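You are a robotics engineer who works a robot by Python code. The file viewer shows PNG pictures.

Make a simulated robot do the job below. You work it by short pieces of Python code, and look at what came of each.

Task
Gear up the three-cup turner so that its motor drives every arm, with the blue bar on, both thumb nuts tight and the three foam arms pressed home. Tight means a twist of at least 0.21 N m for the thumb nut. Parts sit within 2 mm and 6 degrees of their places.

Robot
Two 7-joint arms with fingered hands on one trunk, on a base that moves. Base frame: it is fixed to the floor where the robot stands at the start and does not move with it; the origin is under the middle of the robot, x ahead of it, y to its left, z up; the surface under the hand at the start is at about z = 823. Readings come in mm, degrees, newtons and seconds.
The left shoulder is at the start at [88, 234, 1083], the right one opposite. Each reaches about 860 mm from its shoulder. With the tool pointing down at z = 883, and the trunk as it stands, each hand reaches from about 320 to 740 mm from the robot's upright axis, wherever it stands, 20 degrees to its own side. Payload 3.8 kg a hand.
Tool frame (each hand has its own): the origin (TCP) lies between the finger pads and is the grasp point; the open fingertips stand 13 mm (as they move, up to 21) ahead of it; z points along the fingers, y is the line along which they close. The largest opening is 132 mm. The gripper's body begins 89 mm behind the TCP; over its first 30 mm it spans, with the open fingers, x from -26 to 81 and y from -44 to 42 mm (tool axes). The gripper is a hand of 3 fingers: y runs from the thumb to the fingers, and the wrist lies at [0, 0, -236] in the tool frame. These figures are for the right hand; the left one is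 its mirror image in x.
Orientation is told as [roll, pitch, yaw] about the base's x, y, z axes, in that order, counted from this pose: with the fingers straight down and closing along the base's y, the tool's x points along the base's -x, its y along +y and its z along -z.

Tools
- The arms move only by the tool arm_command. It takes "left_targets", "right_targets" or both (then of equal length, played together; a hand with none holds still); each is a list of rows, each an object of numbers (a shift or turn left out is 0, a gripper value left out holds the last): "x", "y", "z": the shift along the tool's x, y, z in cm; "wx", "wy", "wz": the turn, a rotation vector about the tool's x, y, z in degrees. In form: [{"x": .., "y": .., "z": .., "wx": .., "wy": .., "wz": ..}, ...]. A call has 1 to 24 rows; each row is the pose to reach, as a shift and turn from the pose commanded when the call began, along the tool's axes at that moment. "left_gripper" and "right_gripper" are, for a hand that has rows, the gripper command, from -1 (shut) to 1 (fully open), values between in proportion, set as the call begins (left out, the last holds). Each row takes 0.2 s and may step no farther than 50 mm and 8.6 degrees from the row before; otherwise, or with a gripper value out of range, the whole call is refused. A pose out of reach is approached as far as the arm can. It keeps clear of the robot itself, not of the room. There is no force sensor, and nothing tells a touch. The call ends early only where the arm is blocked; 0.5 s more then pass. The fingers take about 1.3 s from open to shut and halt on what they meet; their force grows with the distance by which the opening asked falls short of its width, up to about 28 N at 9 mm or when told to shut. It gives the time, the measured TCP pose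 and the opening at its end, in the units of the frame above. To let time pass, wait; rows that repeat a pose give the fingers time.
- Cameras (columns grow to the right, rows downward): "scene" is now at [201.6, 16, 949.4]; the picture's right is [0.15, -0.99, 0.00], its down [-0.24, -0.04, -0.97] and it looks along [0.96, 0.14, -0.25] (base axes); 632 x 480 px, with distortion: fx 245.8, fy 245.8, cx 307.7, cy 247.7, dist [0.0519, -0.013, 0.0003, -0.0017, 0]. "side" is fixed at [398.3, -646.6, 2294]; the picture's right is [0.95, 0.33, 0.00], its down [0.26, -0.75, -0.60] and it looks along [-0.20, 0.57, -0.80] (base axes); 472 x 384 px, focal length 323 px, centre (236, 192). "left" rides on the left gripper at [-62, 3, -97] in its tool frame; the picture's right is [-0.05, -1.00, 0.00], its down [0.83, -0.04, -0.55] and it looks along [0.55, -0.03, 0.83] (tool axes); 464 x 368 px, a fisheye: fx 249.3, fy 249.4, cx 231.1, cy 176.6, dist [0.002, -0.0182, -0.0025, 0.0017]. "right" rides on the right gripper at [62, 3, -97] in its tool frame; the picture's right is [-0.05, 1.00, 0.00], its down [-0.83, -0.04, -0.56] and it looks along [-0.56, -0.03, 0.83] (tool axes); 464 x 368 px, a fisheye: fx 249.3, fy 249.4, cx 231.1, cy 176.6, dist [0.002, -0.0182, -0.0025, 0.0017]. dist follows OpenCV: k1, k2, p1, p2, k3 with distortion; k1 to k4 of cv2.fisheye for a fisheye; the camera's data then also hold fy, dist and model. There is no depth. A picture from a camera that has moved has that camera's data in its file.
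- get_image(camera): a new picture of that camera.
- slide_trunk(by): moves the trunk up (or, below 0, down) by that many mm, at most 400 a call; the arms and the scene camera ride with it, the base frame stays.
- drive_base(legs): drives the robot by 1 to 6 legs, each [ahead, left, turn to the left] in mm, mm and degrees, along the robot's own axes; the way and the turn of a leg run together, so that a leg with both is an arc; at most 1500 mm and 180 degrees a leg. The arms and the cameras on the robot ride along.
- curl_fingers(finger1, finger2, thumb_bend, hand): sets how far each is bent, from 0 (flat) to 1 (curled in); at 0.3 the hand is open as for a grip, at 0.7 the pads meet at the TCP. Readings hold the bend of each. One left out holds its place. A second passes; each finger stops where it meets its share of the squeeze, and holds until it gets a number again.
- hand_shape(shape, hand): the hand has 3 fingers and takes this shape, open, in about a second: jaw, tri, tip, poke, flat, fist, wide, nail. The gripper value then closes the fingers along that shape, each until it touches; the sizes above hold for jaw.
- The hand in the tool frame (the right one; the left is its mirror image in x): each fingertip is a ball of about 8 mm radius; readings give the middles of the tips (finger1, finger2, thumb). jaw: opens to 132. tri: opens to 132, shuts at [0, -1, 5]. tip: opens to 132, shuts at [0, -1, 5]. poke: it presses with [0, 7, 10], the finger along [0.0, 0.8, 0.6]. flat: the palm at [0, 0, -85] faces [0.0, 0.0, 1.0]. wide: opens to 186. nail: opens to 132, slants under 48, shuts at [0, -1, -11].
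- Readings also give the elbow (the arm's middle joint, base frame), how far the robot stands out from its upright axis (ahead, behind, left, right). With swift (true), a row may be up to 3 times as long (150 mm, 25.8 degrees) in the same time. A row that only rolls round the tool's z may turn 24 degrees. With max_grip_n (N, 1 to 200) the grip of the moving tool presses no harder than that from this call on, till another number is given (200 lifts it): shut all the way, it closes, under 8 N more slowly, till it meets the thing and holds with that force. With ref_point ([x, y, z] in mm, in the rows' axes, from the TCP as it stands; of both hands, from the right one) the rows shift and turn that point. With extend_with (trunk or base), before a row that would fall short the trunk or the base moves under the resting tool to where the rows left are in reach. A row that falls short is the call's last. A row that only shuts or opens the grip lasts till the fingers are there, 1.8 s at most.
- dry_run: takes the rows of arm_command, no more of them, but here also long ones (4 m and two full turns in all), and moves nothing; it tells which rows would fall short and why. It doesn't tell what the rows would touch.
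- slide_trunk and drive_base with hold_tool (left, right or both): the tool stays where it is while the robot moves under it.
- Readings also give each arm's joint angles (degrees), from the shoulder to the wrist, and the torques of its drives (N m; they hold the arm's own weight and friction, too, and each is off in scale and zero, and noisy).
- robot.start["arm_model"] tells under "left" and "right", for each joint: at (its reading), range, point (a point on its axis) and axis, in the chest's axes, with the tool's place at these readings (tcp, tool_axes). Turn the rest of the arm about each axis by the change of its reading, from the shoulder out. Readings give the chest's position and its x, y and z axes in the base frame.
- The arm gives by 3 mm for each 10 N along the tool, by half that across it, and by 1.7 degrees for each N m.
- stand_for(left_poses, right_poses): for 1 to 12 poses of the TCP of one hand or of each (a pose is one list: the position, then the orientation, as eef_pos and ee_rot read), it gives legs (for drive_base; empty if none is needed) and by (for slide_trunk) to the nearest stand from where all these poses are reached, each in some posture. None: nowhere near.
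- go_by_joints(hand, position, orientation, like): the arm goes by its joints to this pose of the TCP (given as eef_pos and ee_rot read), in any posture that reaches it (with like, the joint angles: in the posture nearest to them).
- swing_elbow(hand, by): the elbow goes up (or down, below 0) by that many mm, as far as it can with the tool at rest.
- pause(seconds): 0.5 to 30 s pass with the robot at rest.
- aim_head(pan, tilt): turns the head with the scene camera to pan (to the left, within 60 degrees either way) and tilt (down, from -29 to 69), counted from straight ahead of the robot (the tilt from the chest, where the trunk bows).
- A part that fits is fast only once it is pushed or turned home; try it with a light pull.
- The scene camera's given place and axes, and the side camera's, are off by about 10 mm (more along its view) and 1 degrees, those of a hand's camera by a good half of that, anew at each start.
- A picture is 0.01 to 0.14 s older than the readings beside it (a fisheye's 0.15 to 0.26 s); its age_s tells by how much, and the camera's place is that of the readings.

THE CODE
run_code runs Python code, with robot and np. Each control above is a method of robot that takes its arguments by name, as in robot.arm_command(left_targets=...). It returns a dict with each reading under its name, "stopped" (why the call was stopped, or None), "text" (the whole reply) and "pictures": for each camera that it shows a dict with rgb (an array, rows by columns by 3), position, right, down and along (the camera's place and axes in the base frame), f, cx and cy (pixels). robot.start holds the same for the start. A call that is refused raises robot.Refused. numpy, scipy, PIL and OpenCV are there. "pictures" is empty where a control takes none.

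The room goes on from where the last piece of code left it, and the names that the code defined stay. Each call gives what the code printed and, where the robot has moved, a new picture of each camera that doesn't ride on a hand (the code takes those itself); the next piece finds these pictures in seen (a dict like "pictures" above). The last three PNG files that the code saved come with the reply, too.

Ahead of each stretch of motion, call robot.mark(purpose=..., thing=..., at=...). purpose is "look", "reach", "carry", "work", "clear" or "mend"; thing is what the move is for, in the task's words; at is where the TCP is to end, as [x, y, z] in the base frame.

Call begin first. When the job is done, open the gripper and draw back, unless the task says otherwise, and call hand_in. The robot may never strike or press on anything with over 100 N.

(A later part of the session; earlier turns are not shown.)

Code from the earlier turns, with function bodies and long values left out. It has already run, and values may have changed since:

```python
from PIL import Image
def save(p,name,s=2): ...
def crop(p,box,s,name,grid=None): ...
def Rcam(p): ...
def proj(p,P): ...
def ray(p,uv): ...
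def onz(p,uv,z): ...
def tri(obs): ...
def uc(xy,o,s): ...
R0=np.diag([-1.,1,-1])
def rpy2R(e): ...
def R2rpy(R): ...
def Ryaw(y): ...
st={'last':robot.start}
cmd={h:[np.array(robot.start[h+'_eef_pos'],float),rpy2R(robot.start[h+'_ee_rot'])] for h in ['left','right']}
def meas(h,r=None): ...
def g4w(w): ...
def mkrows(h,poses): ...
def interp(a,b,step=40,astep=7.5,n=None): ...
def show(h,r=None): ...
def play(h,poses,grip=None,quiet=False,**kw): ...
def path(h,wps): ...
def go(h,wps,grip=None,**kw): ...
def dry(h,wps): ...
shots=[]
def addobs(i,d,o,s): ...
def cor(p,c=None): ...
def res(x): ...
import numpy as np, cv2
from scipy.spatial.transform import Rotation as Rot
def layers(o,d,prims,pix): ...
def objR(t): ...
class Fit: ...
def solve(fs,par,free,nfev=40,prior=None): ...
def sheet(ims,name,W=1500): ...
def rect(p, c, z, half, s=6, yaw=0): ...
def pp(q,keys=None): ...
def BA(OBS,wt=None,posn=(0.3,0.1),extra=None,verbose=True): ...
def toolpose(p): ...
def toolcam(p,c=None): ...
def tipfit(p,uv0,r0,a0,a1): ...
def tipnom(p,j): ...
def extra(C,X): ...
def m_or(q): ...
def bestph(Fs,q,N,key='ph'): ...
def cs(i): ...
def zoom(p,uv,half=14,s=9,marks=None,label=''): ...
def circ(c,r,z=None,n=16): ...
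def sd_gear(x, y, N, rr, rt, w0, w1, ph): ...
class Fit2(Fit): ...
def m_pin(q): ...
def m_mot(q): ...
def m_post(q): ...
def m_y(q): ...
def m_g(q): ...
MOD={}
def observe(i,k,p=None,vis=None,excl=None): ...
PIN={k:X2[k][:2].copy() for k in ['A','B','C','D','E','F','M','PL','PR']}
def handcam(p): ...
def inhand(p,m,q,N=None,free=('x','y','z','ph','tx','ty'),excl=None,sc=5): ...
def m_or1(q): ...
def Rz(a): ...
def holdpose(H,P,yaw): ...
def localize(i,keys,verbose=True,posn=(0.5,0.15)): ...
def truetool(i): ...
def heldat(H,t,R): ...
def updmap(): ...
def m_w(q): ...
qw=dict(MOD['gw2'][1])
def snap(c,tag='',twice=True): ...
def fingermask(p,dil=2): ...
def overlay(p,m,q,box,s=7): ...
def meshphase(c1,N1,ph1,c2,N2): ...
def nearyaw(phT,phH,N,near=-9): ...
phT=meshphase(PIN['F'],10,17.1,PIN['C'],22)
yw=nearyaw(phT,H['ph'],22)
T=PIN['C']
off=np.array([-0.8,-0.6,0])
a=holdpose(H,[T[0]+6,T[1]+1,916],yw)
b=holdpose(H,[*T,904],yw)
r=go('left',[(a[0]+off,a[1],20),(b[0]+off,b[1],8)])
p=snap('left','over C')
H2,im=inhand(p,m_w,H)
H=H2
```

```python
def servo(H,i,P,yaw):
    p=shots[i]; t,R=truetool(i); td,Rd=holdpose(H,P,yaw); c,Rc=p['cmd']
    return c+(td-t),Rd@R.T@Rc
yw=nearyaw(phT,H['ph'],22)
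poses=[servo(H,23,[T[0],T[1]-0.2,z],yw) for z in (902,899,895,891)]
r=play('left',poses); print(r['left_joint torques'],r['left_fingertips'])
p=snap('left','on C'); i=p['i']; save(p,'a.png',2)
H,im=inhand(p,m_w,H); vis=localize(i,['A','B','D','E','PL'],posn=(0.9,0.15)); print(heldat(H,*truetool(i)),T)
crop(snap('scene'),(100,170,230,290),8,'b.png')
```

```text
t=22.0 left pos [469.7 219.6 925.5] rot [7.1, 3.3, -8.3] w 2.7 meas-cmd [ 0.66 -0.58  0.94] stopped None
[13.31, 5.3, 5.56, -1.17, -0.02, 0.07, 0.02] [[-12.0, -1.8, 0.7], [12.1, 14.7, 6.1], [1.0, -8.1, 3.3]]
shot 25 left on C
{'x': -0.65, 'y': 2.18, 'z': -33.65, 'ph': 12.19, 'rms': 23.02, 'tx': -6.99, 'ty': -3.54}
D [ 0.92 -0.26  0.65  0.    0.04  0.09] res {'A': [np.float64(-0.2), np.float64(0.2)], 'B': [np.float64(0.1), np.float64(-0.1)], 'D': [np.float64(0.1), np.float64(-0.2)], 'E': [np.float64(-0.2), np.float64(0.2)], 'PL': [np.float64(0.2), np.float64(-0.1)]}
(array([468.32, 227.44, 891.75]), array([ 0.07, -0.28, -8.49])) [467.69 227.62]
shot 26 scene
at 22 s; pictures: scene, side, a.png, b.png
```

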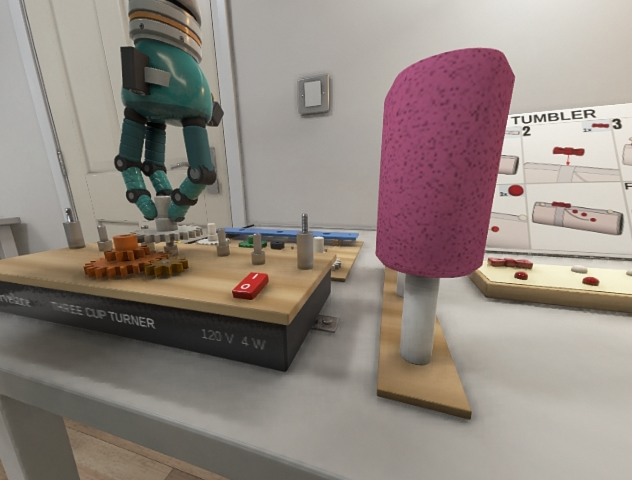

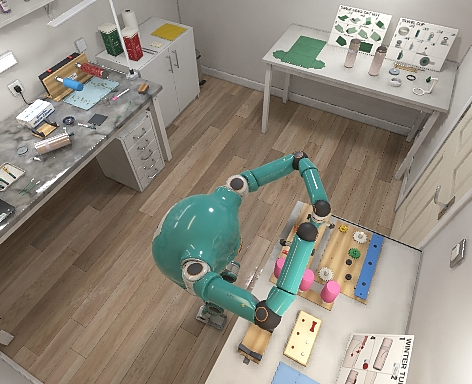

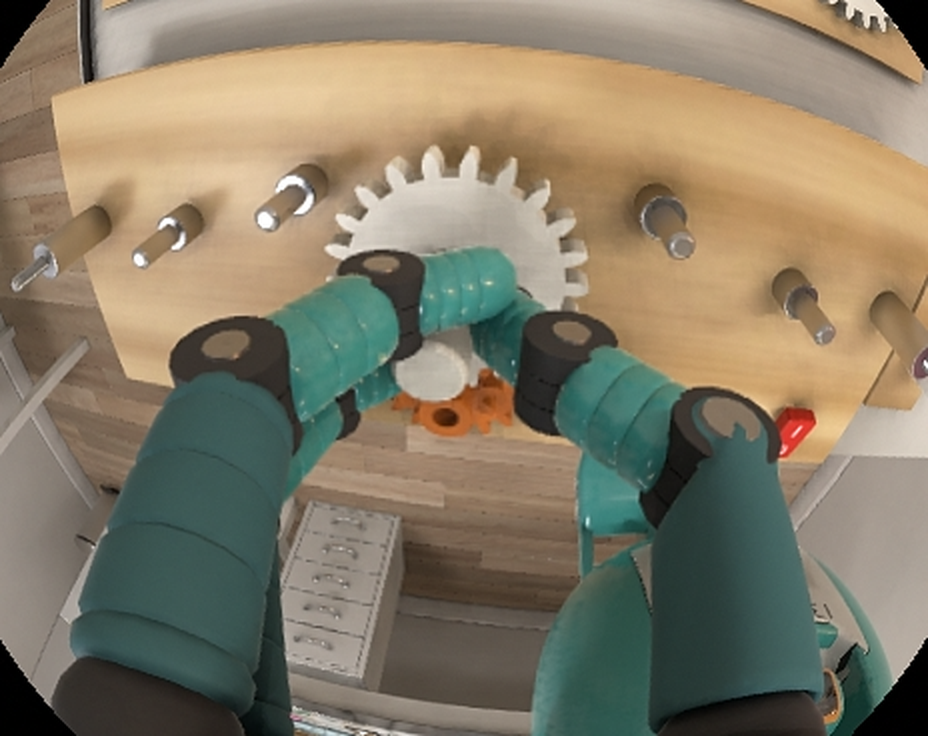

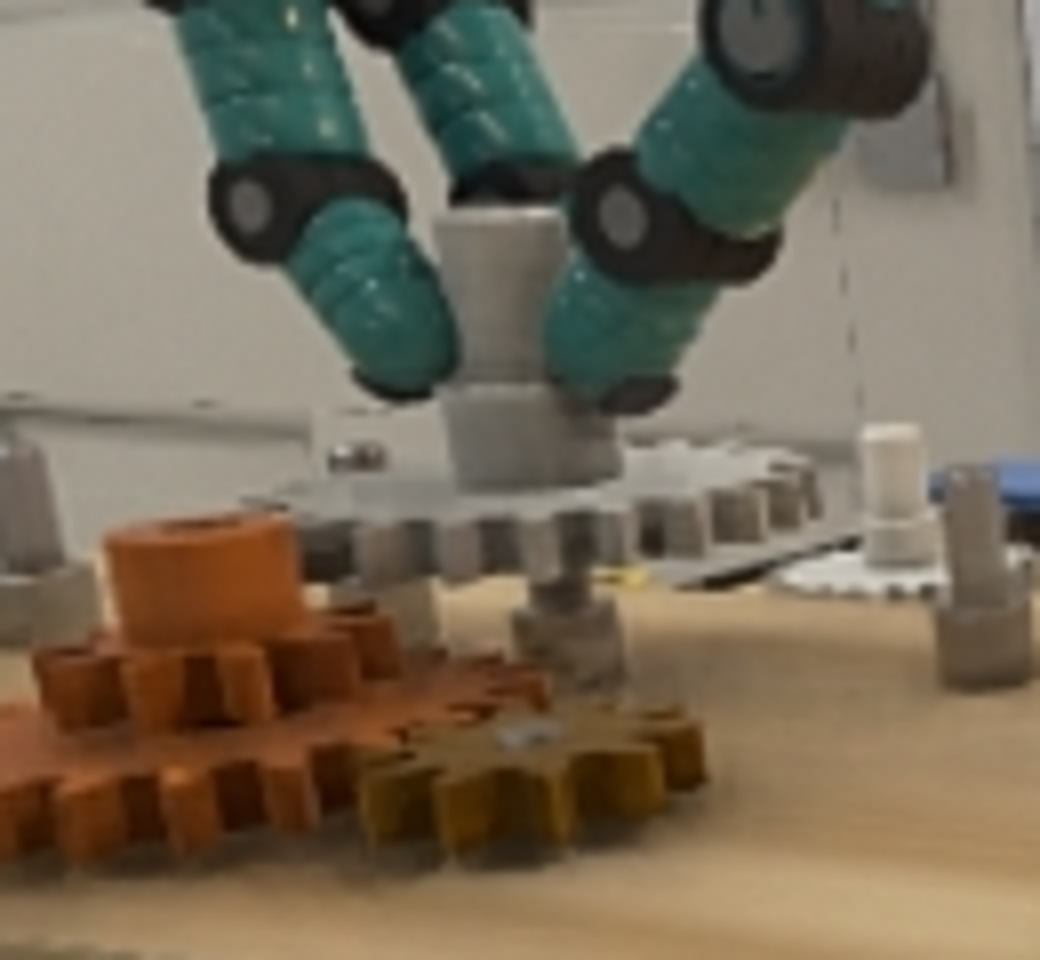

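```python
c1,Rc=cmd['left']
r=play('left',[(c1+[0,0,-4],Rc),(c1+[0,0,-8],Rc),(c1+[0,0,-12.3],Rc)]); print(r['left_joint torques'])
p=snap('left','seated C'); i=p['i']; save(p,'a.png',2)
H,im=inhand(p,m_w,H); vis=localize(i,['A','B','D','E'],posn=(0.9,0.15)); print(heldat(H,*truetool(i)),T)
crop(snap('scene'),(100,170,230,290),8,'b.png')
```

```text
t=23.1 left pos [470.1 220.6 913.8] rot [7.2, 3.1, -8.3] w 2.7 meas-cmd [1.06 0.42 1.54] stopped None
[12.09, 4.05, 4.54, -1.1, 0.08, -0.1, 0.03]
shot 27 left seated C
{'x': -0.73, 'y': 1.98, 'z': -33.28, 'ph': 12.22, 'rms': 20.9, 'tx': -7.08, 'ty': -3.37}
D [ 0.21  0.75  1.5  -0.06 -0.06  0.05] res {'A': [np.float64(-0.1), np.float64(0.3)], 'B': [np.float64(0.3), np.float64(-0.3)], 'D': [np.float64(-0.0), np.float64(-0.1)], 'E': [np.float64(-0.2), np.float64(0.2)]}
(array([468.47, 227.5 , 880.21]), array([ 0.14, -0.19, -8.51])) [467.69 227.62]
shot 28 scene
at 23 s; pictures: scene, side, a.png, b.png
```

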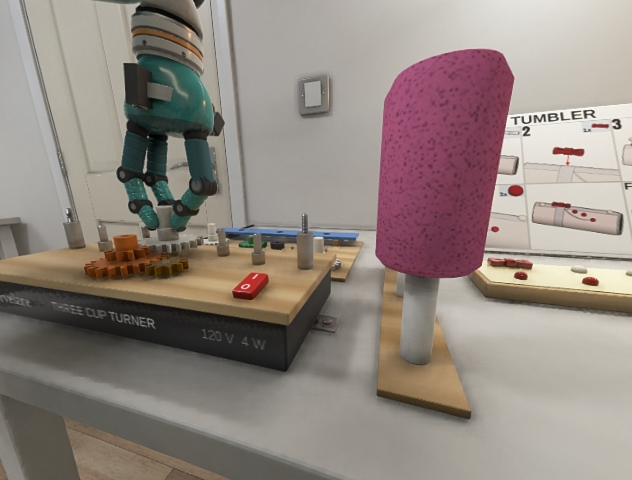

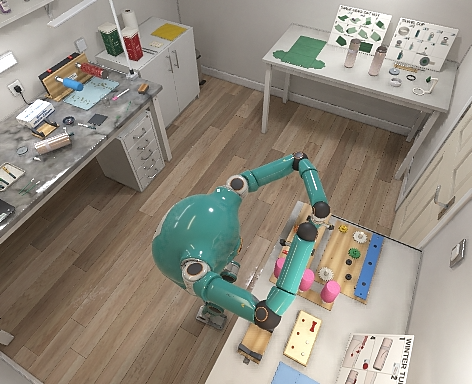

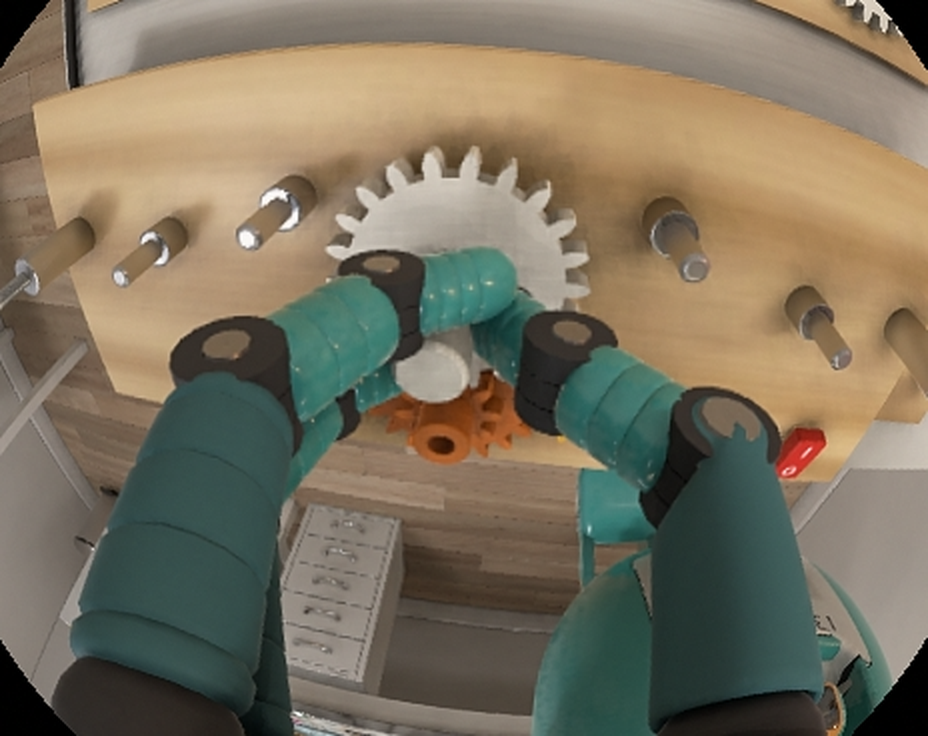

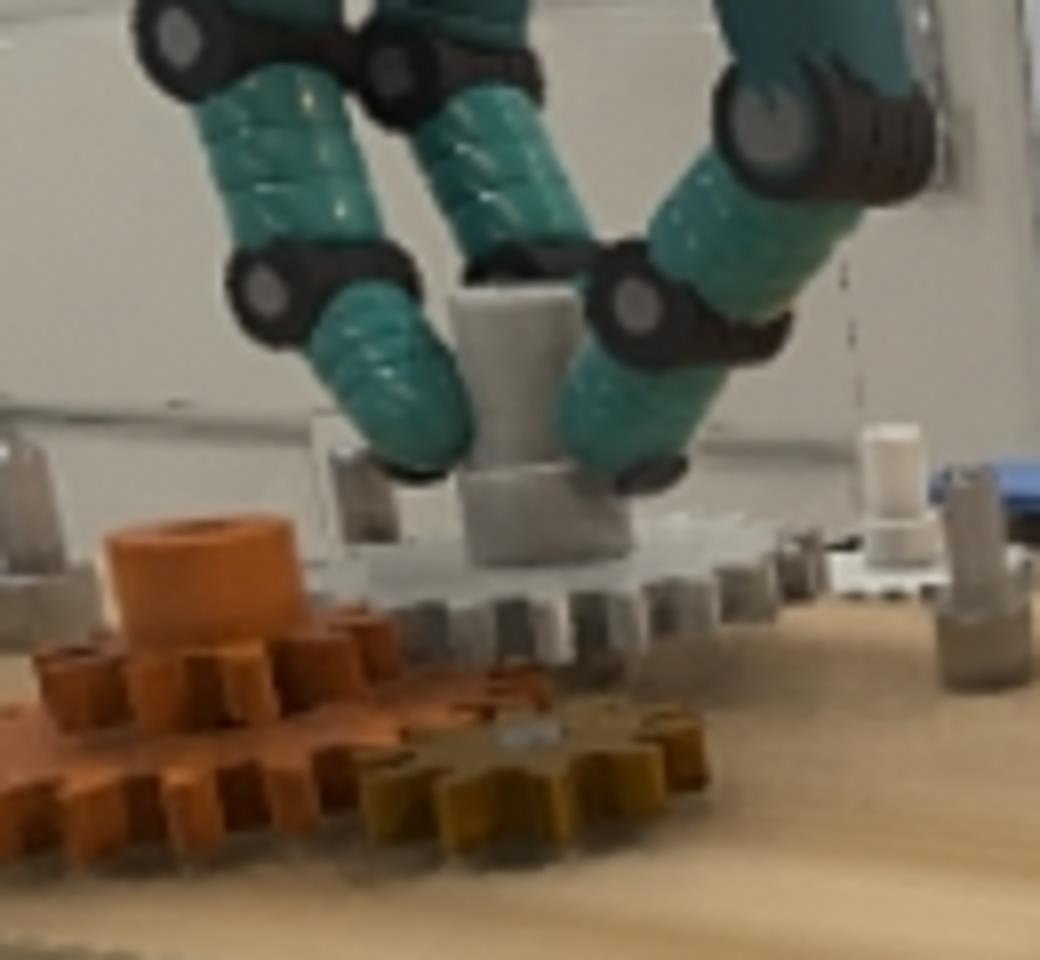

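```python
robot.mark(purpose='clear',thing='white gear',at=[470,226,955])
c1,Rc=cmd['left']
r=play('left',[(c1+[0,0,0.8],Rc)]*3+[(c1+[0,0,2],Rc)],grip=g4w(36)); print(r['left_fingertips'])
robot.mark(purpose='reach',thing='yellow gear',at=[631,345,846])
Rm=Rot.from_euler('xyz',[3,1,-8.5],degrees=True).as_matrix()@R0
r=go('left',[((469.5,224,935),Rm,22),((472,230,962),-9,30)])
p=snap('left','after C'); save(p,'a.png',2)
r=go('left',[((600,330,945),-9,45),((630,344.5,885),-9,35)])
p=snap('left','above yellow'); save(p,'b.png',3)
```

```text
t=25.0 left pos [470.  220.2 914.3] rot [7.2, 3.1, -8.3] w 36.2 meas-cmd [0.96 0.02 0.04] stopped None
[[-11.3, 25.8, 4.7], [12.0, 26.1, 4.4], [0.1, -27.3, 4.2]]
t=25.9 left pos [473.  229.1 964.2] rot [-0.1, -0.2, -8.9] w 36.2 meas-cmd [ 1.  -0.9  2.2] stopped None
shot 29 left after C
t=27.5 left pos [631.6 344.6 883.4] rot [0.1, 0.0, -8.9] w 36.2 meas-cmd [ 1.6  0.1 -1.6] stopped None
shot 30 left above yellow
at 27 s; pictures: scene, side, a.png, b.png
```

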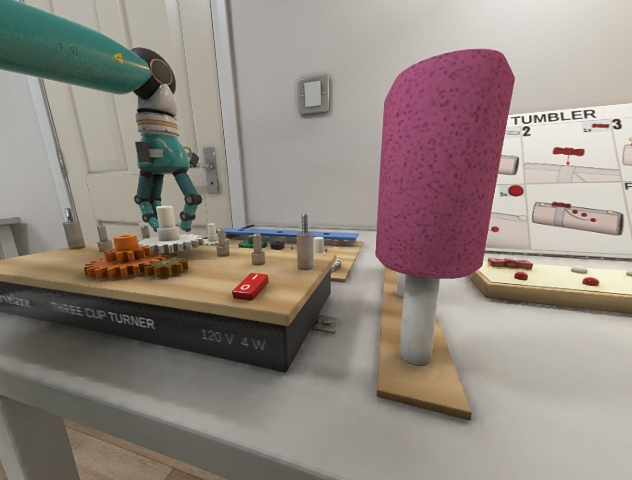

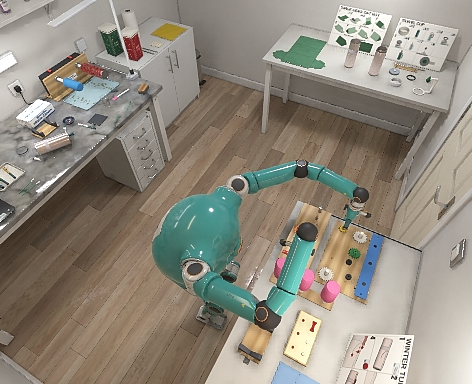

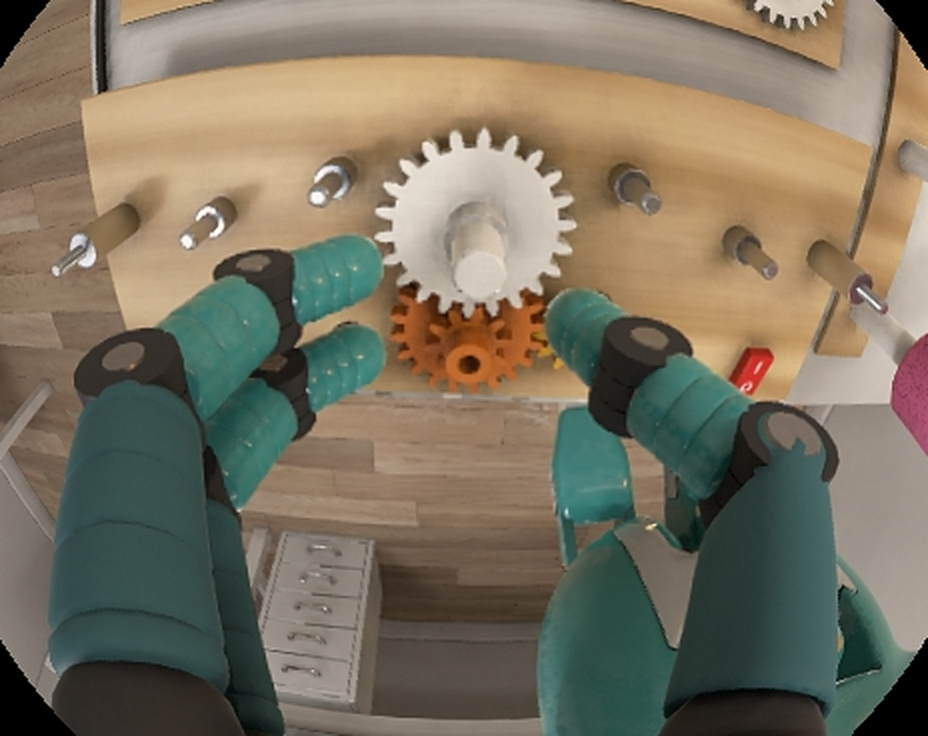

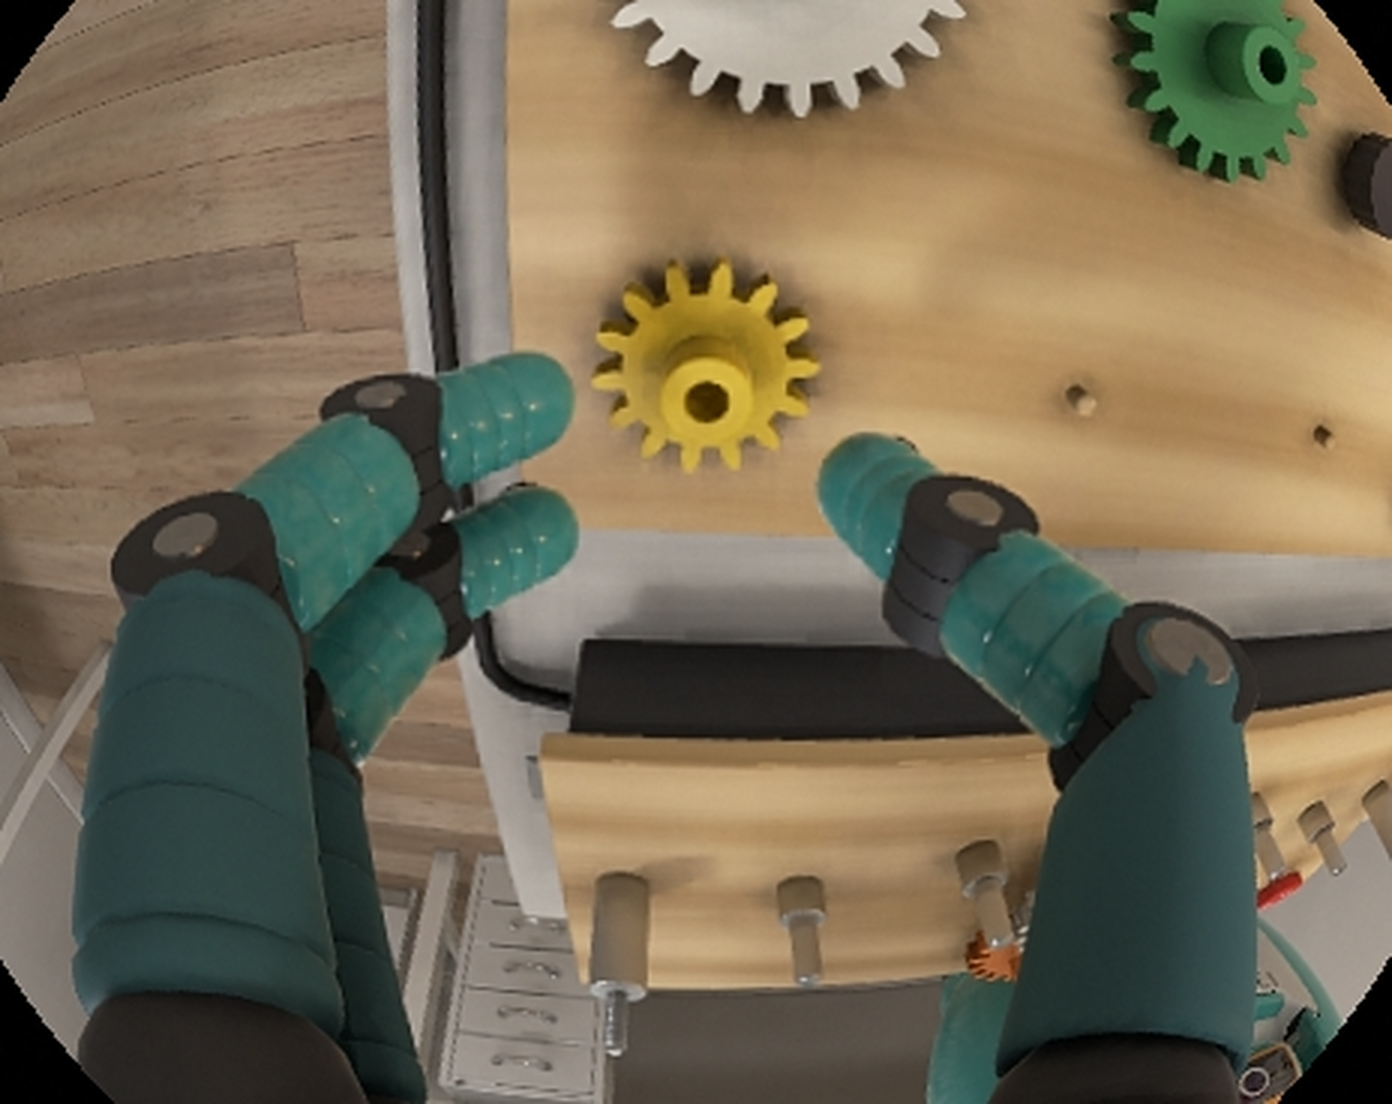

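```python
vis=localize(29,['A','B','D','E','PL','PR'],posn=(0.9,0.15))
q={**qw,'x':468.2,'y':227.6,'z':880.3,'ph':3.7}; F=Fit2(cs(29),m_w,q); q=solve(F,q,['x','y','z','ph']); pp(q,['x','y','z','ph','rms']); ims=[F.vis(q,4)]
MOD['gC']=(m_w,q,10)
vis=localize(30,['gy','A','PL'],posn=(0.9,0.15))
qy=dict(MOD['gy'][1]); F=Fit2(cs(30),m_y,qy); qy=solve(F,qy,['x','y','z','ph','h3']); pp(qy); ims.append(F.vis(qy,5))
print(truetool(30)[0],cmd['left'][0])
g=onz(cs(30),uc((1273,64),(0,0),3),846)[0]; qg=dict(x=g[0],y=g[1],z=824,ph=0,h3=22,rh=9,blur=0.38)
Fs=[Fit2(cs(i),m_g,qg) for i in (30,20,9)]; qg=bestph(Fs,qg,18); qg=solve(Fs,qg,['x','y','ph']); pp(qg); ims+=[F.vis(qg,3) for F in Fs]; MOD['gg']=(m_g,qg,10)
q1={**qw,'x':716,'y':317,'z':824}; best=None
for x in (708,711,714,717):
    for y in (312,315,318,321):
        qq={**q1,'x':x,'y':y}; Fs=[Fit2(cs(i),m_w,q1,margin=8) for i in (30,20,7)] if best is None else Fs
        qq=bestph(Fs,qq,22); e=sum(np.mean(F.res(qq)**2) for F in Fs)
        if best is None or e<best[0]: best=(e,qq)
q1=best[1]; Fs=[Fit2(cs(i),m_w,q1) for i in (30,20,7)]; q1=solve(Fs,q1,['x','y','ph']); pp(q1,['x','y','ph','rms']); ims+=[F.vis(q1,3) for F in Fs]; MOD['gw1']=(m_w,q1,10)
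# tips against the hub while the orange gear was held
for j,uv,r0,a0,a1 in [(0,(201,134),16,-110,0),(1,(200,179),14,-110,-50),(2,(271,161),17,200,290)]:
    c,r,sd,E=tipfit(shots[13],uv,r0,a0,a1); hc=handcam(shots[13]); print(j,c,r,onz(hc,c,-5.2 if j<2 else -4)[0])
sheet(ims,'a.png',1700)
```

```text
D [-0.16 -0.09  2.8   0.01 -0.14 -0.08] res {'A': [np.float64(0.3), np.float64(-0.1)], 'B': [np.float64(-0.2), np.float64(0.1)], 'D': [np.float64(0.5), np.float64(-0.0)], 'E': [np.float64(-0.3), np.float64(-0.0)], 'PL': [np.float64(-0.1), np.float64(0.0)], 'PR': [np.float64(-0.3), np.float64(-0.1)]}
{'x': 469.14, 'y': 227.69, 'z': 880.83, 'ph': 6.26, 'rms': 16.59}
D [-2.29 -0.6  -0.21  0.02 -0.03  0.04] res {'gy': [np.float64(-0.0), np.float64(-0.0)], 'A': [np.float64(0.3), np.float64(0.6)], 'PL': [np.float64(-0.2), np.float64(-0.7)]}
{'x': 630.05, 'y': 345.25, 'z': 823.44, 'ph': 10.94, 'h3': 22.44, 'rh': 8.93, 'blur': 0.38, 'rms': 17.08}
[631.96 346.73 883.45] [630.  344.5 885. ]
{'x': 701.73, 'y': 222.3, 'z': 824.0, 'ph': 1.34, 'h3': 22.0, 'rh': 9.0, 'blur': 0.38, 'rms': 18.18}
{'x': 717.26, 'y': 321.59, 'ph': 15.69, 'rms': 21.91}
0 [200.32 133.25] 16.60516757469516 [12.55 14.71 -5.2 ]
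1 [201.78 177.88] 15.190456847353602 [-10.82  14.27  -5.2 ]
2 [268.14 161.85] 18.4206576854839 [  0.4  -16.14  -4.  ]
at 27 s; pictures: a.png
```

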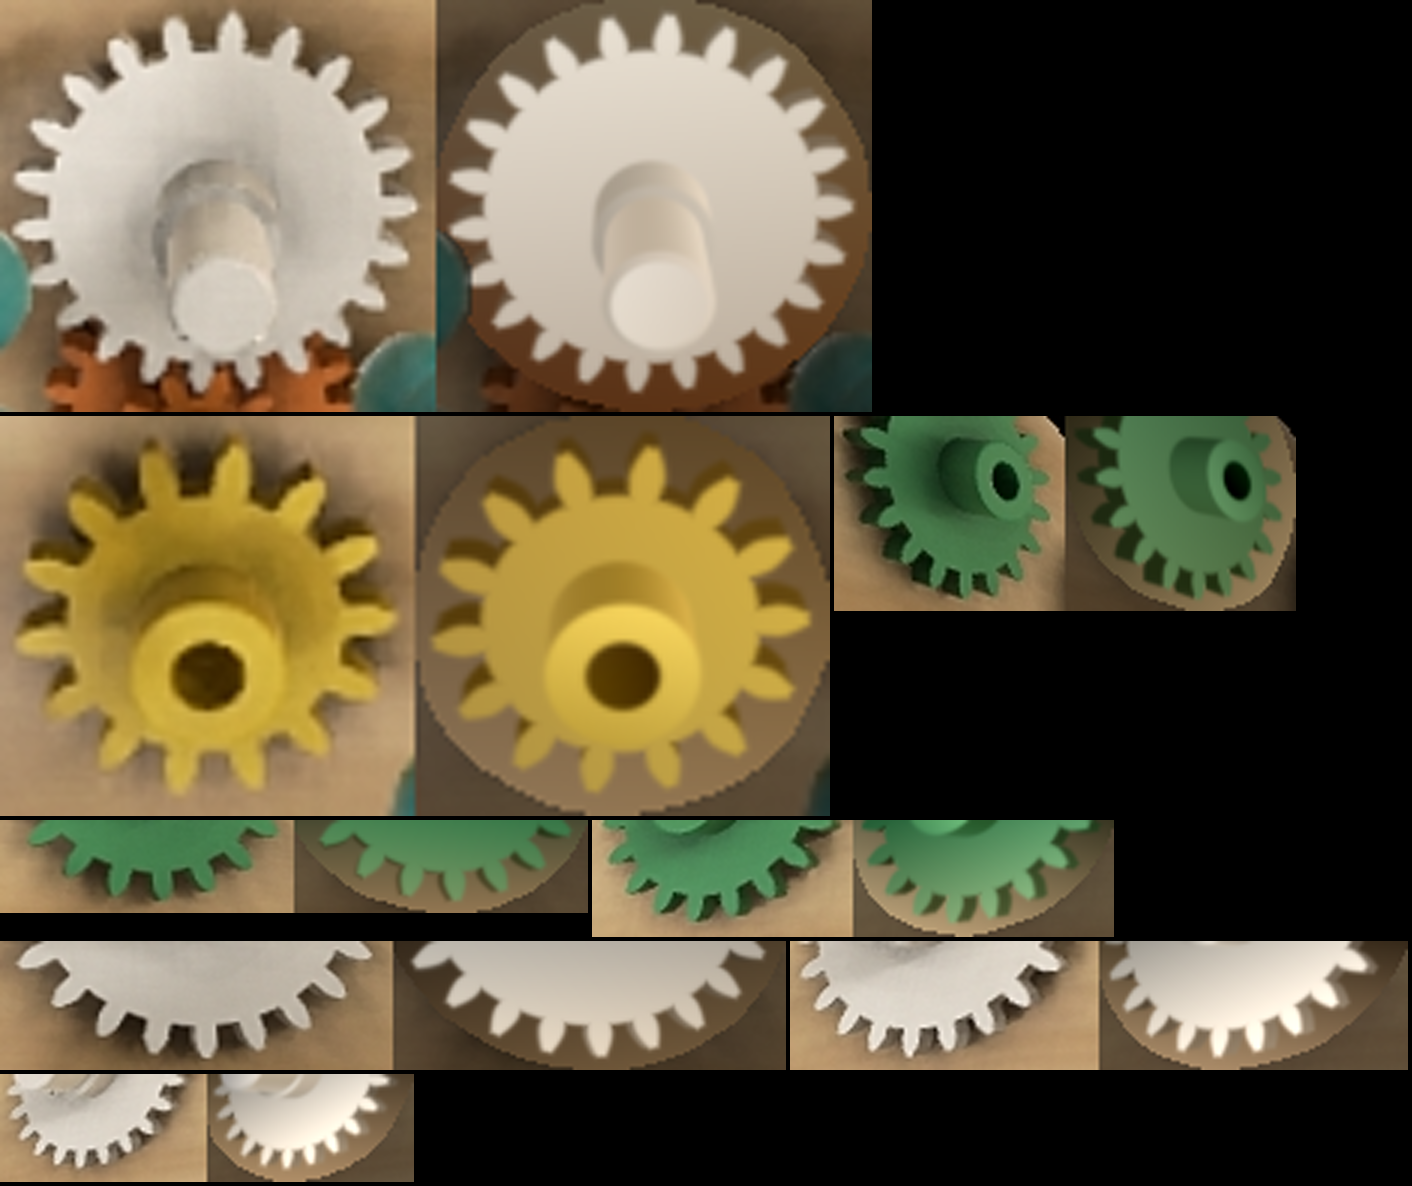

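```python
def grasppose(i,q,dz,off=(0.3,0.5),yaw=-9):
    # command that puts the part's axis at off (hand frame) with the TCP dz above its bottom
    return servo(dict(x=off[0],y=off[1],z=-dz),i,[q['x'],q['y'],q['z']],yaw)
g,Rg=grasppose(30,qy,22.3); print(g,R2rpy(Rg))
r=go('left',[(g+[0,0,14],Rg,26),(g,Rg,14)])
p=snap('left','at yellow'); Hh,im=inhand(p,m_y,{**qy,'x':0.3,'y':0.5,'z':-22.3,'ph':19.9},free=('x','y','z','ph'))
```

```text
[627.71 342.57 847.29] [-0.04 -0.   -8.94]
t=28.3 left pos [627.2 342.4 847.7] rot [0.2, -0.1, -8.9] w 36.2 meas-cmd [-0.51 -0.17  0.41] stopped None
shot 31 left at yellow
{'x': -0.12, 'y': 0.06, 'z': -24.53, 'ph': 19.91, 'rms': 14.32}
at 28 s; pictures: scene, side
```

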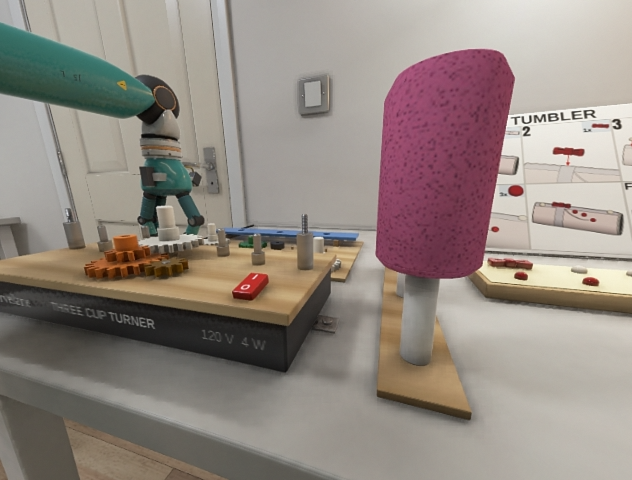

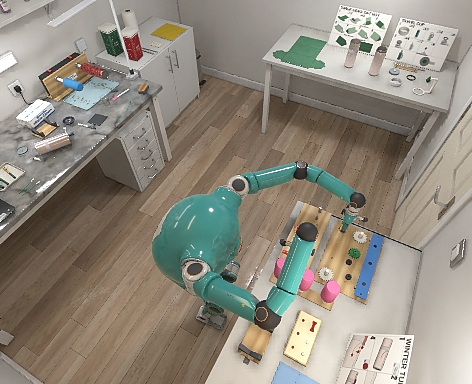

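```python
g=g+[-0.2,-0.2,-2.4]
r=play('left',[(g,Rg)])
r=play('left',[(g,Rg)],grip=-1,max_grip_n=18); print(r['left_fingertips'])
p=snap('left','gripped yellow'); H,im=inhand(p,m_y,{**Hh,'z':-22.3}); save(p,'a.png',2)
```

```text
t=28.8 left pos [629.2 342.  846.3] rot [0.2, -0.1, -8.9] w 36.2 meas-cmd [ 1.69 -0.37  1.41] stopped None
t=29.7 left pos [627.5 343.1 847. ] rot [0.1, -0.1, -9.0] w 23.1 meas-cmd [-0.01  0.73  2.11] stopped None
[[-11.4, 21.8, 5.4], [12.1, 19.7, 6.1], [1.0, -21.0, 4.5]]
shot 32 left gripped yellow
{'x': 0.0, 'y': 0.22, 'z': -21.06, 'ph': 26.03, 'rms': 15.68, 'tx': -0.14, 'ty': 0.72}
at 30 s; pictures: scene, side, a.png
```

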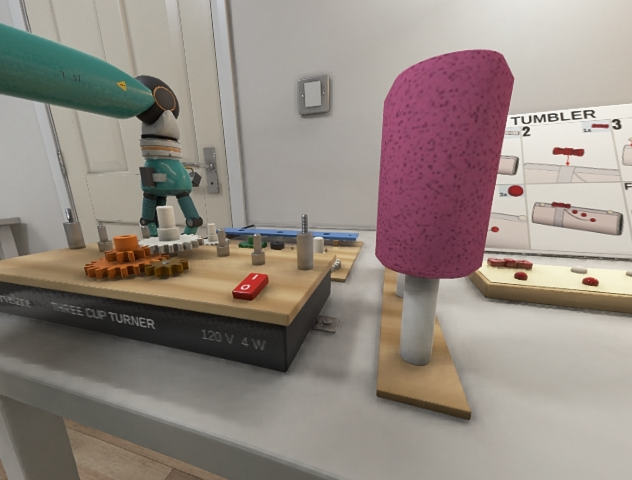

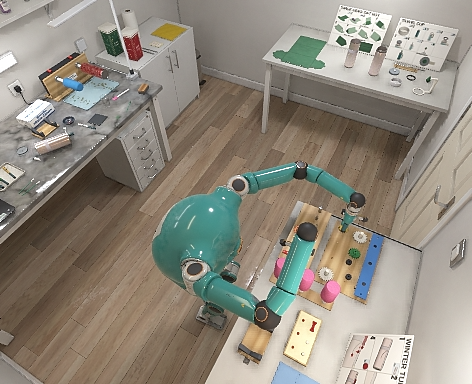

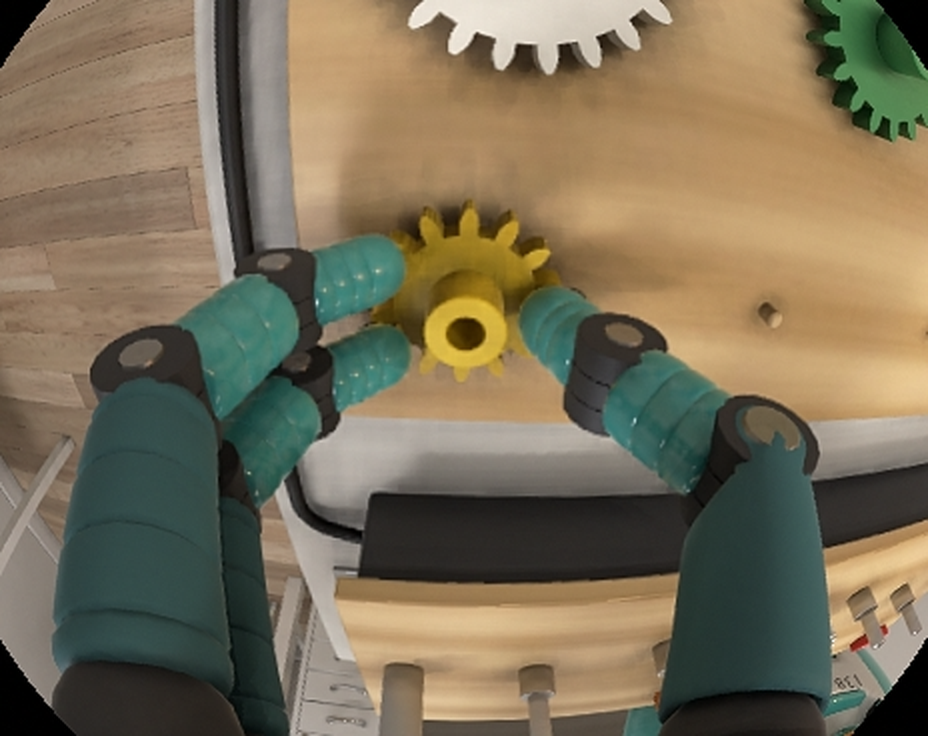

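```python
robot.mark(purpose='mend',thing='yellow gear',at=list(np.round(g+[0,0,2.5])))
r=play('left',[(g,Rg),(g+[0,0,2.6],Rg)],grip=g4w(31)); g=g+[0,0,2.6]
p=snap('left','at yellow'); Hh,im=inhand(p,m_y,{**H,'z':-24.5,'tx':0,'ty':0},free=('x','y','z','ph'))
```

```text
t=30.7 left pos [627.6 342.5 849. ] rot [0.1, 0.0, -9.0] w 32.3 meas-cmd [0.09 0.13 1.51] stopped None
shot 33 left at yellow
{'x': 0.19, 'y': -0.72, 'z': -22.0, 'ph': 26.07, 'rms': 14.75}
at 31 s; pictures: scene, side
```

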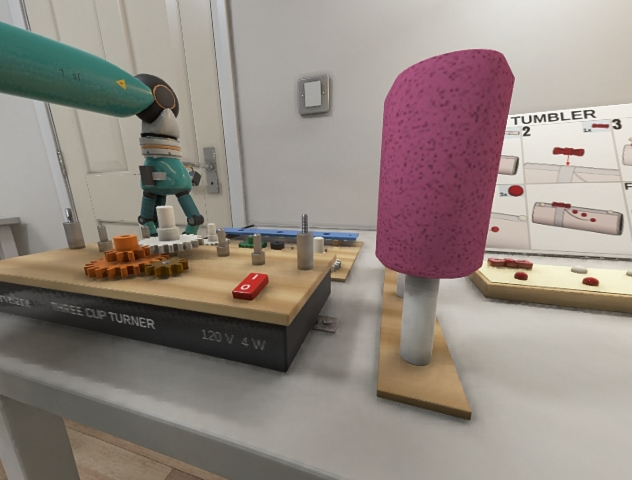

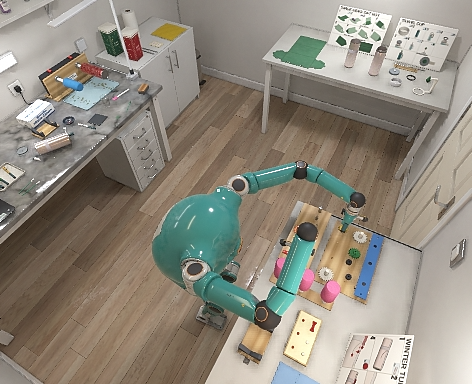

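```python
ims=[]
for i in (31,32,33):
    ims.append(cv2.resize(shots[i]['rgb'][0:215,160:340],None,fx=3.2,fy=3.2,interpolation=cv2.INTER_CUBIC))
    F=Fit2(handcam(shots[i]),m_w,{**q1,'x':90,'y':-9,'z':-24,'ph':24.7}); qq=solve(F,{**q1,'x':90,'y':-9,'z':-24,'ph':24.7},['x','y','z','ph']); pp(qq,['x','y','z','ph','rms'])
    print(toolpose(shots[i])[0],shots[i]['tcp'],shots[i]['cmd'][0])
sheet(ims,'a.png',1800)
```

```text
{'x': 89.61, 'y': -9.38, 'z': -24.24, 'ph': 24.82, 'rms': 18.67}
[628.27 342.85 847.22] [627.2 342.4 847.7] [627.71 342.57 847.29]
{'x': 90.49, 'y': -8.66, 'z': -21.05, 'ph': 24.91, 'rms': 19.1}
[628.28 342.94 846.65] [627.5 343.1 847. ] [627.51 342.37 844.89]
{'x': 90.59, 'y': -8.71, 'z': -21.62, 'ph': 24.92, 'rms': 17.75}
[628.12 343.31 848.88] [627.6 342.5 849. ] [627.51 342.37 847.49]
at 31 s; pictures: a.png
```

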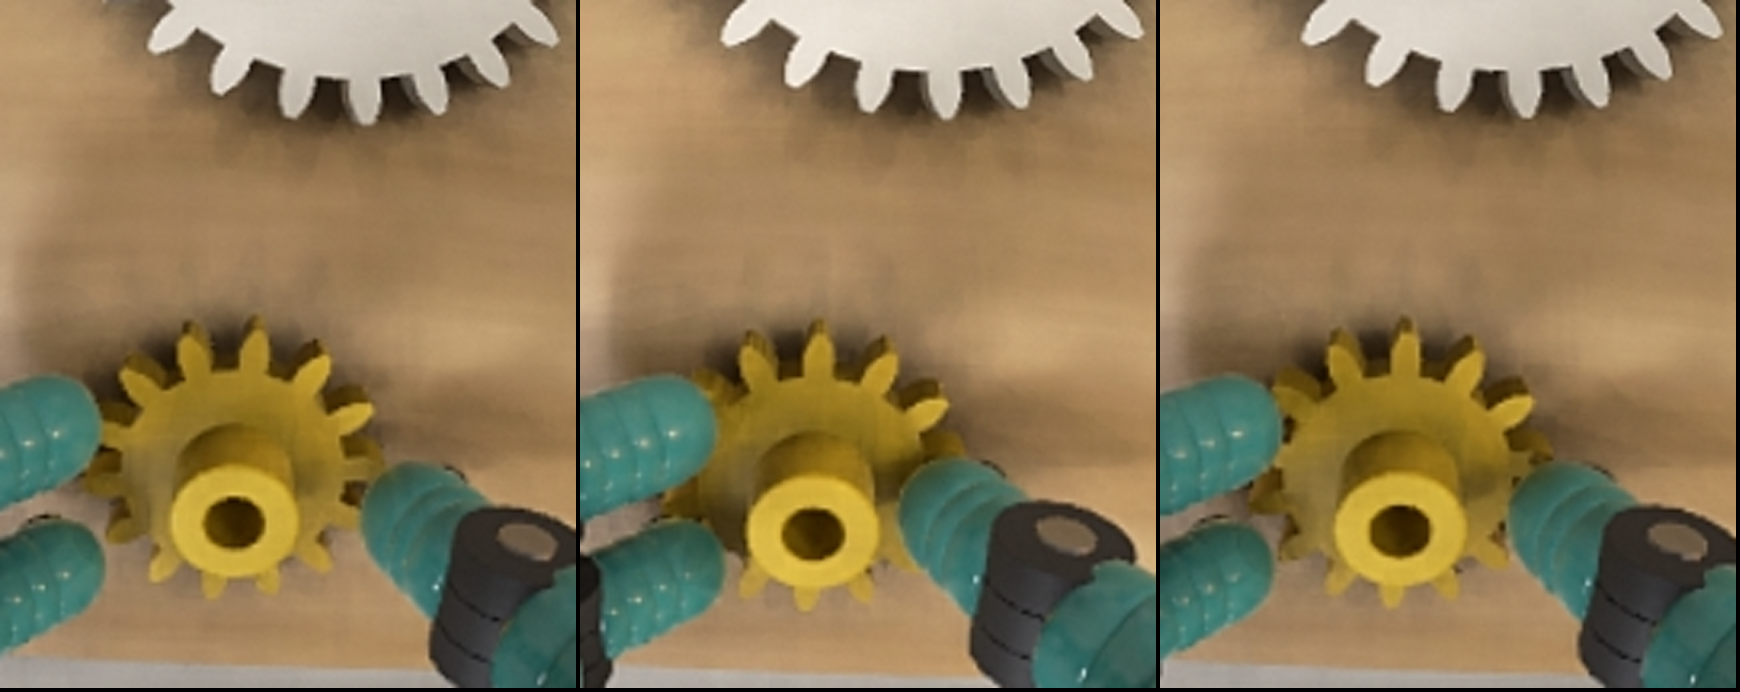

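```python
def chk():
    p=snap('left','test'); print(p['age_s'],toolpose(p)[0])
    qq={**q1,'x':90,'y':-9,'z':-23,'ph':24.8}; F=Fit2(handcam(p),m_w,qq); qq=solve(F,qq,['x','y','z','ph']); pp(qq,['x','y','z','ph','rms'])
    return inhand(p,m_y,{**Hh,'z':-23,'tx':0,'ty':0},free=('x','y','z','ph'))[0]
Hh=chk()
```

```text
shot 34 left test
0.174 [628.12 343.31 848.88]
{'x': 90.59, 'y': -8.71, 'z': -21.63, 'ph': 24.92, 'rms': 18.52}
{'x': 0.19, 'y': -0.73, 'z': -22.01, 'ph': 26.07, 'rms': 15.34}
at 31 s; pictures: none, as the robot has not moved
```

```python
r=robot.pause(seconds=0.5); st['last']=r; show('left')
Hh=chk()
```

```text
t=31.2 left pos [627.6 342.6 849. ] rot [0.1, 0.0, -9.0] w 31.5 meas-cmd [0.09 0.23 1.51] stopped None
shot 35 left test
0.182 [628.12 343.42 848.88]
{'x': 90.63, 'y': -8.78, 'z': -23.28, 'ph': 24.91, 'rms': 19.13}
{'x': 0.22, 'y': -0.76, 'z': -23.53, 'ph': 26.0, 'rms': 14.89}
at 31 s; pictures: scene, side
```

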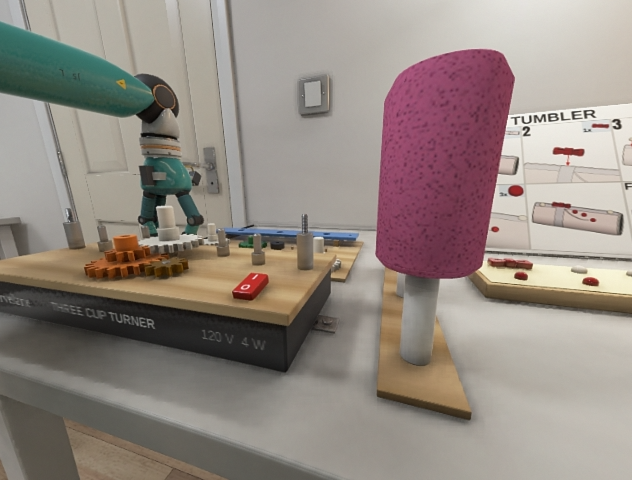

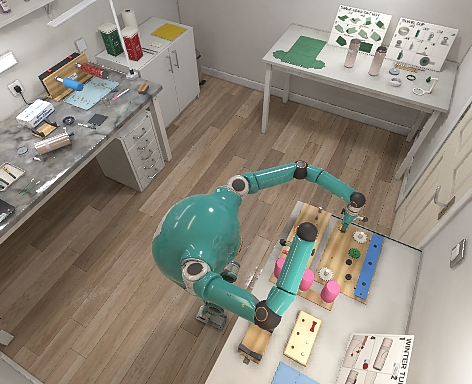

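```python
r=play('left',[(g,Rg)],grip=-1,max_grip_n=18); print(r['left_fingertips'])
p=snap('left','gripped yellow'); H,im=inhand(p,m_y,Hh); save(p,'a.png',2)
```

```text
t=32.5 left pos [627.6 342.6 849.3] rot [0.1, 0.0, -9.0] w 8.6 meas-cmd [0.09 0.23 1.81] stopped None
[[-12.1, 10.6, 6.6], [11.6, 11.3, 6.7], [0.2, -15.9, 4.2]]
shot 36 left gripped yellow
{'x': 0.33, 'y': 1.5, 'z': -23.73, 'ph': 26.77, 'rms': 16.67, 'tx': 0.15, 'ty': 0.41}
at 33 s; pictures: scene, side, a.png
```

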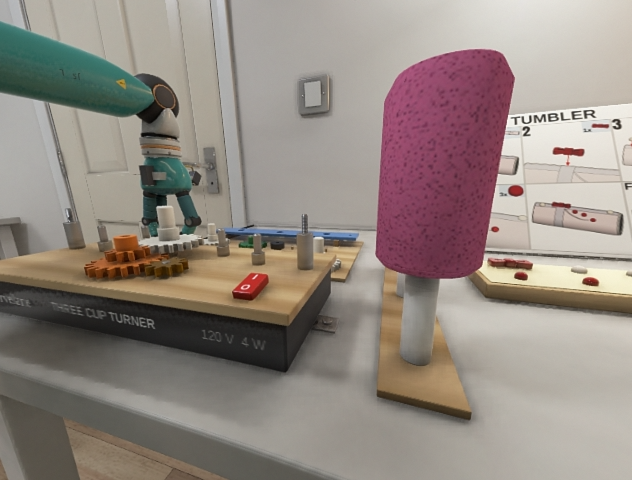

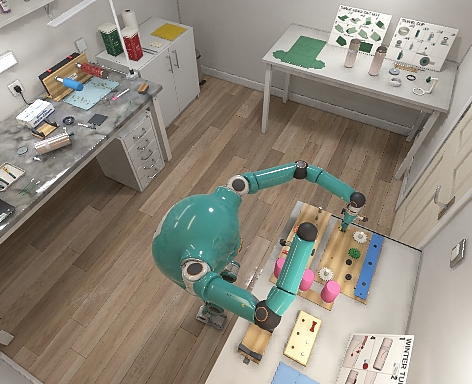

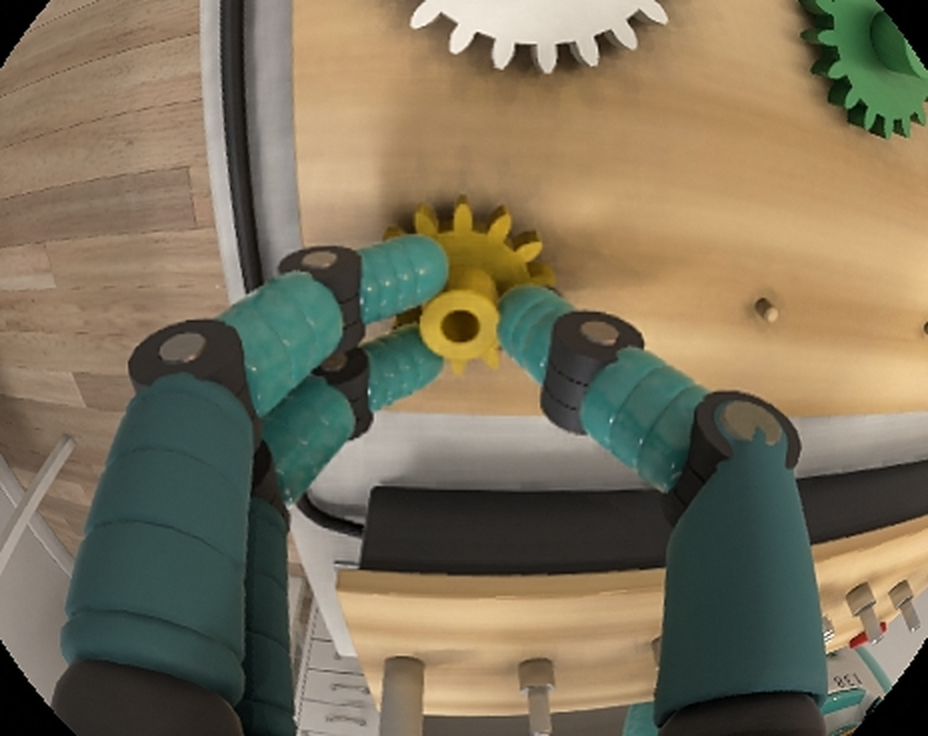

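```python
hc=handcam(shots[36])
for nm,uv,x in [('thumb dist',(300,167),11),('thumb mid',(377,209),12),('f dist',(160,129),22),('f mid',(91,174),23)]:
    d=ray(hc,uv)[0]; t=(x-hc['position'][0])/d[0]; print(nm,hc['position']+t*d)
PIN['C']=np.array([468.3,227.6])
T=PIN['B']; phT=meshphase(PIN['C'],22,6.26,T,14); yw=nearyaw(phT,H['ph'],14,near=14); print(phT,yw)
def ease(poses,last,fr=(0.75,0.95,1.0)):
    a=poses[-1]; w=Rot.from_matrix(a[1].T@last[1]).as_rotvec()
    return poses+[(a[0]+(last[0]-a[0])*f,a[1]@Rot.from_rotvec(w*f).as_matrix()) for f in fr]
robot.mark(purpose='carry',thing='yellow gear',at=[490,277,904])
off=np.array([-0.8,-0.3,0])
a=holdpose(H,[T[0],T[1],916],yw); b=holdpose(H,[*T,904],yw)
ps=path('left',[(g+[0,0,10],Rg,10),(g+[0,0,40],Rg,30),((605,333,935),-5),((530,295,946),yw-4),(a[0]+off,a[1],25)])
ps=ease(ps,(b[0]+off,b[1]),(0.65,0.95,1.0)); print(len(ps))
r=play('left',ps); print(r['left_fingertips'])
p=snap('left','over B'); i=p['i']; save(p,'a.png',3)
H,im=inhand(p,m_y,H); vis=localize(i,['A','D','E','PL'],posn=(0.9,0.15)); print(heldat(H,*truetool(i)),T)
```

```text
thumb dist [ 11.   -24.16  16.56]
thumb mid [ 12.   -45.17  41.24]
f dist [22.   27.43 12.59]
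f mid [23.   39.29 43.83]
18.219714533921582 17.162295726790994
12
t=35.2 left pos [490.3 275.5 928.3] rot [0.0, -0.6, 17.0] w 9.2 meas-cmd [ 0.51 -0.25  0.57] stopped None
[[-12.5, 10.0, 5.3], [11.9, 10.5, 4.8], [-0.2, -13.4, 2.8]]
shot 37 left over B
{'x': 0.4, 'y': 2.08, 'z': -22.13, 'ph': 27.85, 'rms': 18.45, 'tx': -0.98, 'ty': 0.81}
D [-1.2  -1.07 -0.85  0.07 -0.04 -0.11] res {'A': [np.float64(-0.2), np.float64(0.4)], 'D': [np.float64(-0.5), np.float64(0.5)], 'E': [np.float64(6.1), np.float64(-5.6)], 'PL': [np.float64(0.0), np.float64(-0.4)]}
(array([491.43, 279.5 , 906.43]), array([-0.88,  0.1 , 17.04])) [490.65 277.58]
at 35 s; pictures: scene, side, a.png
```

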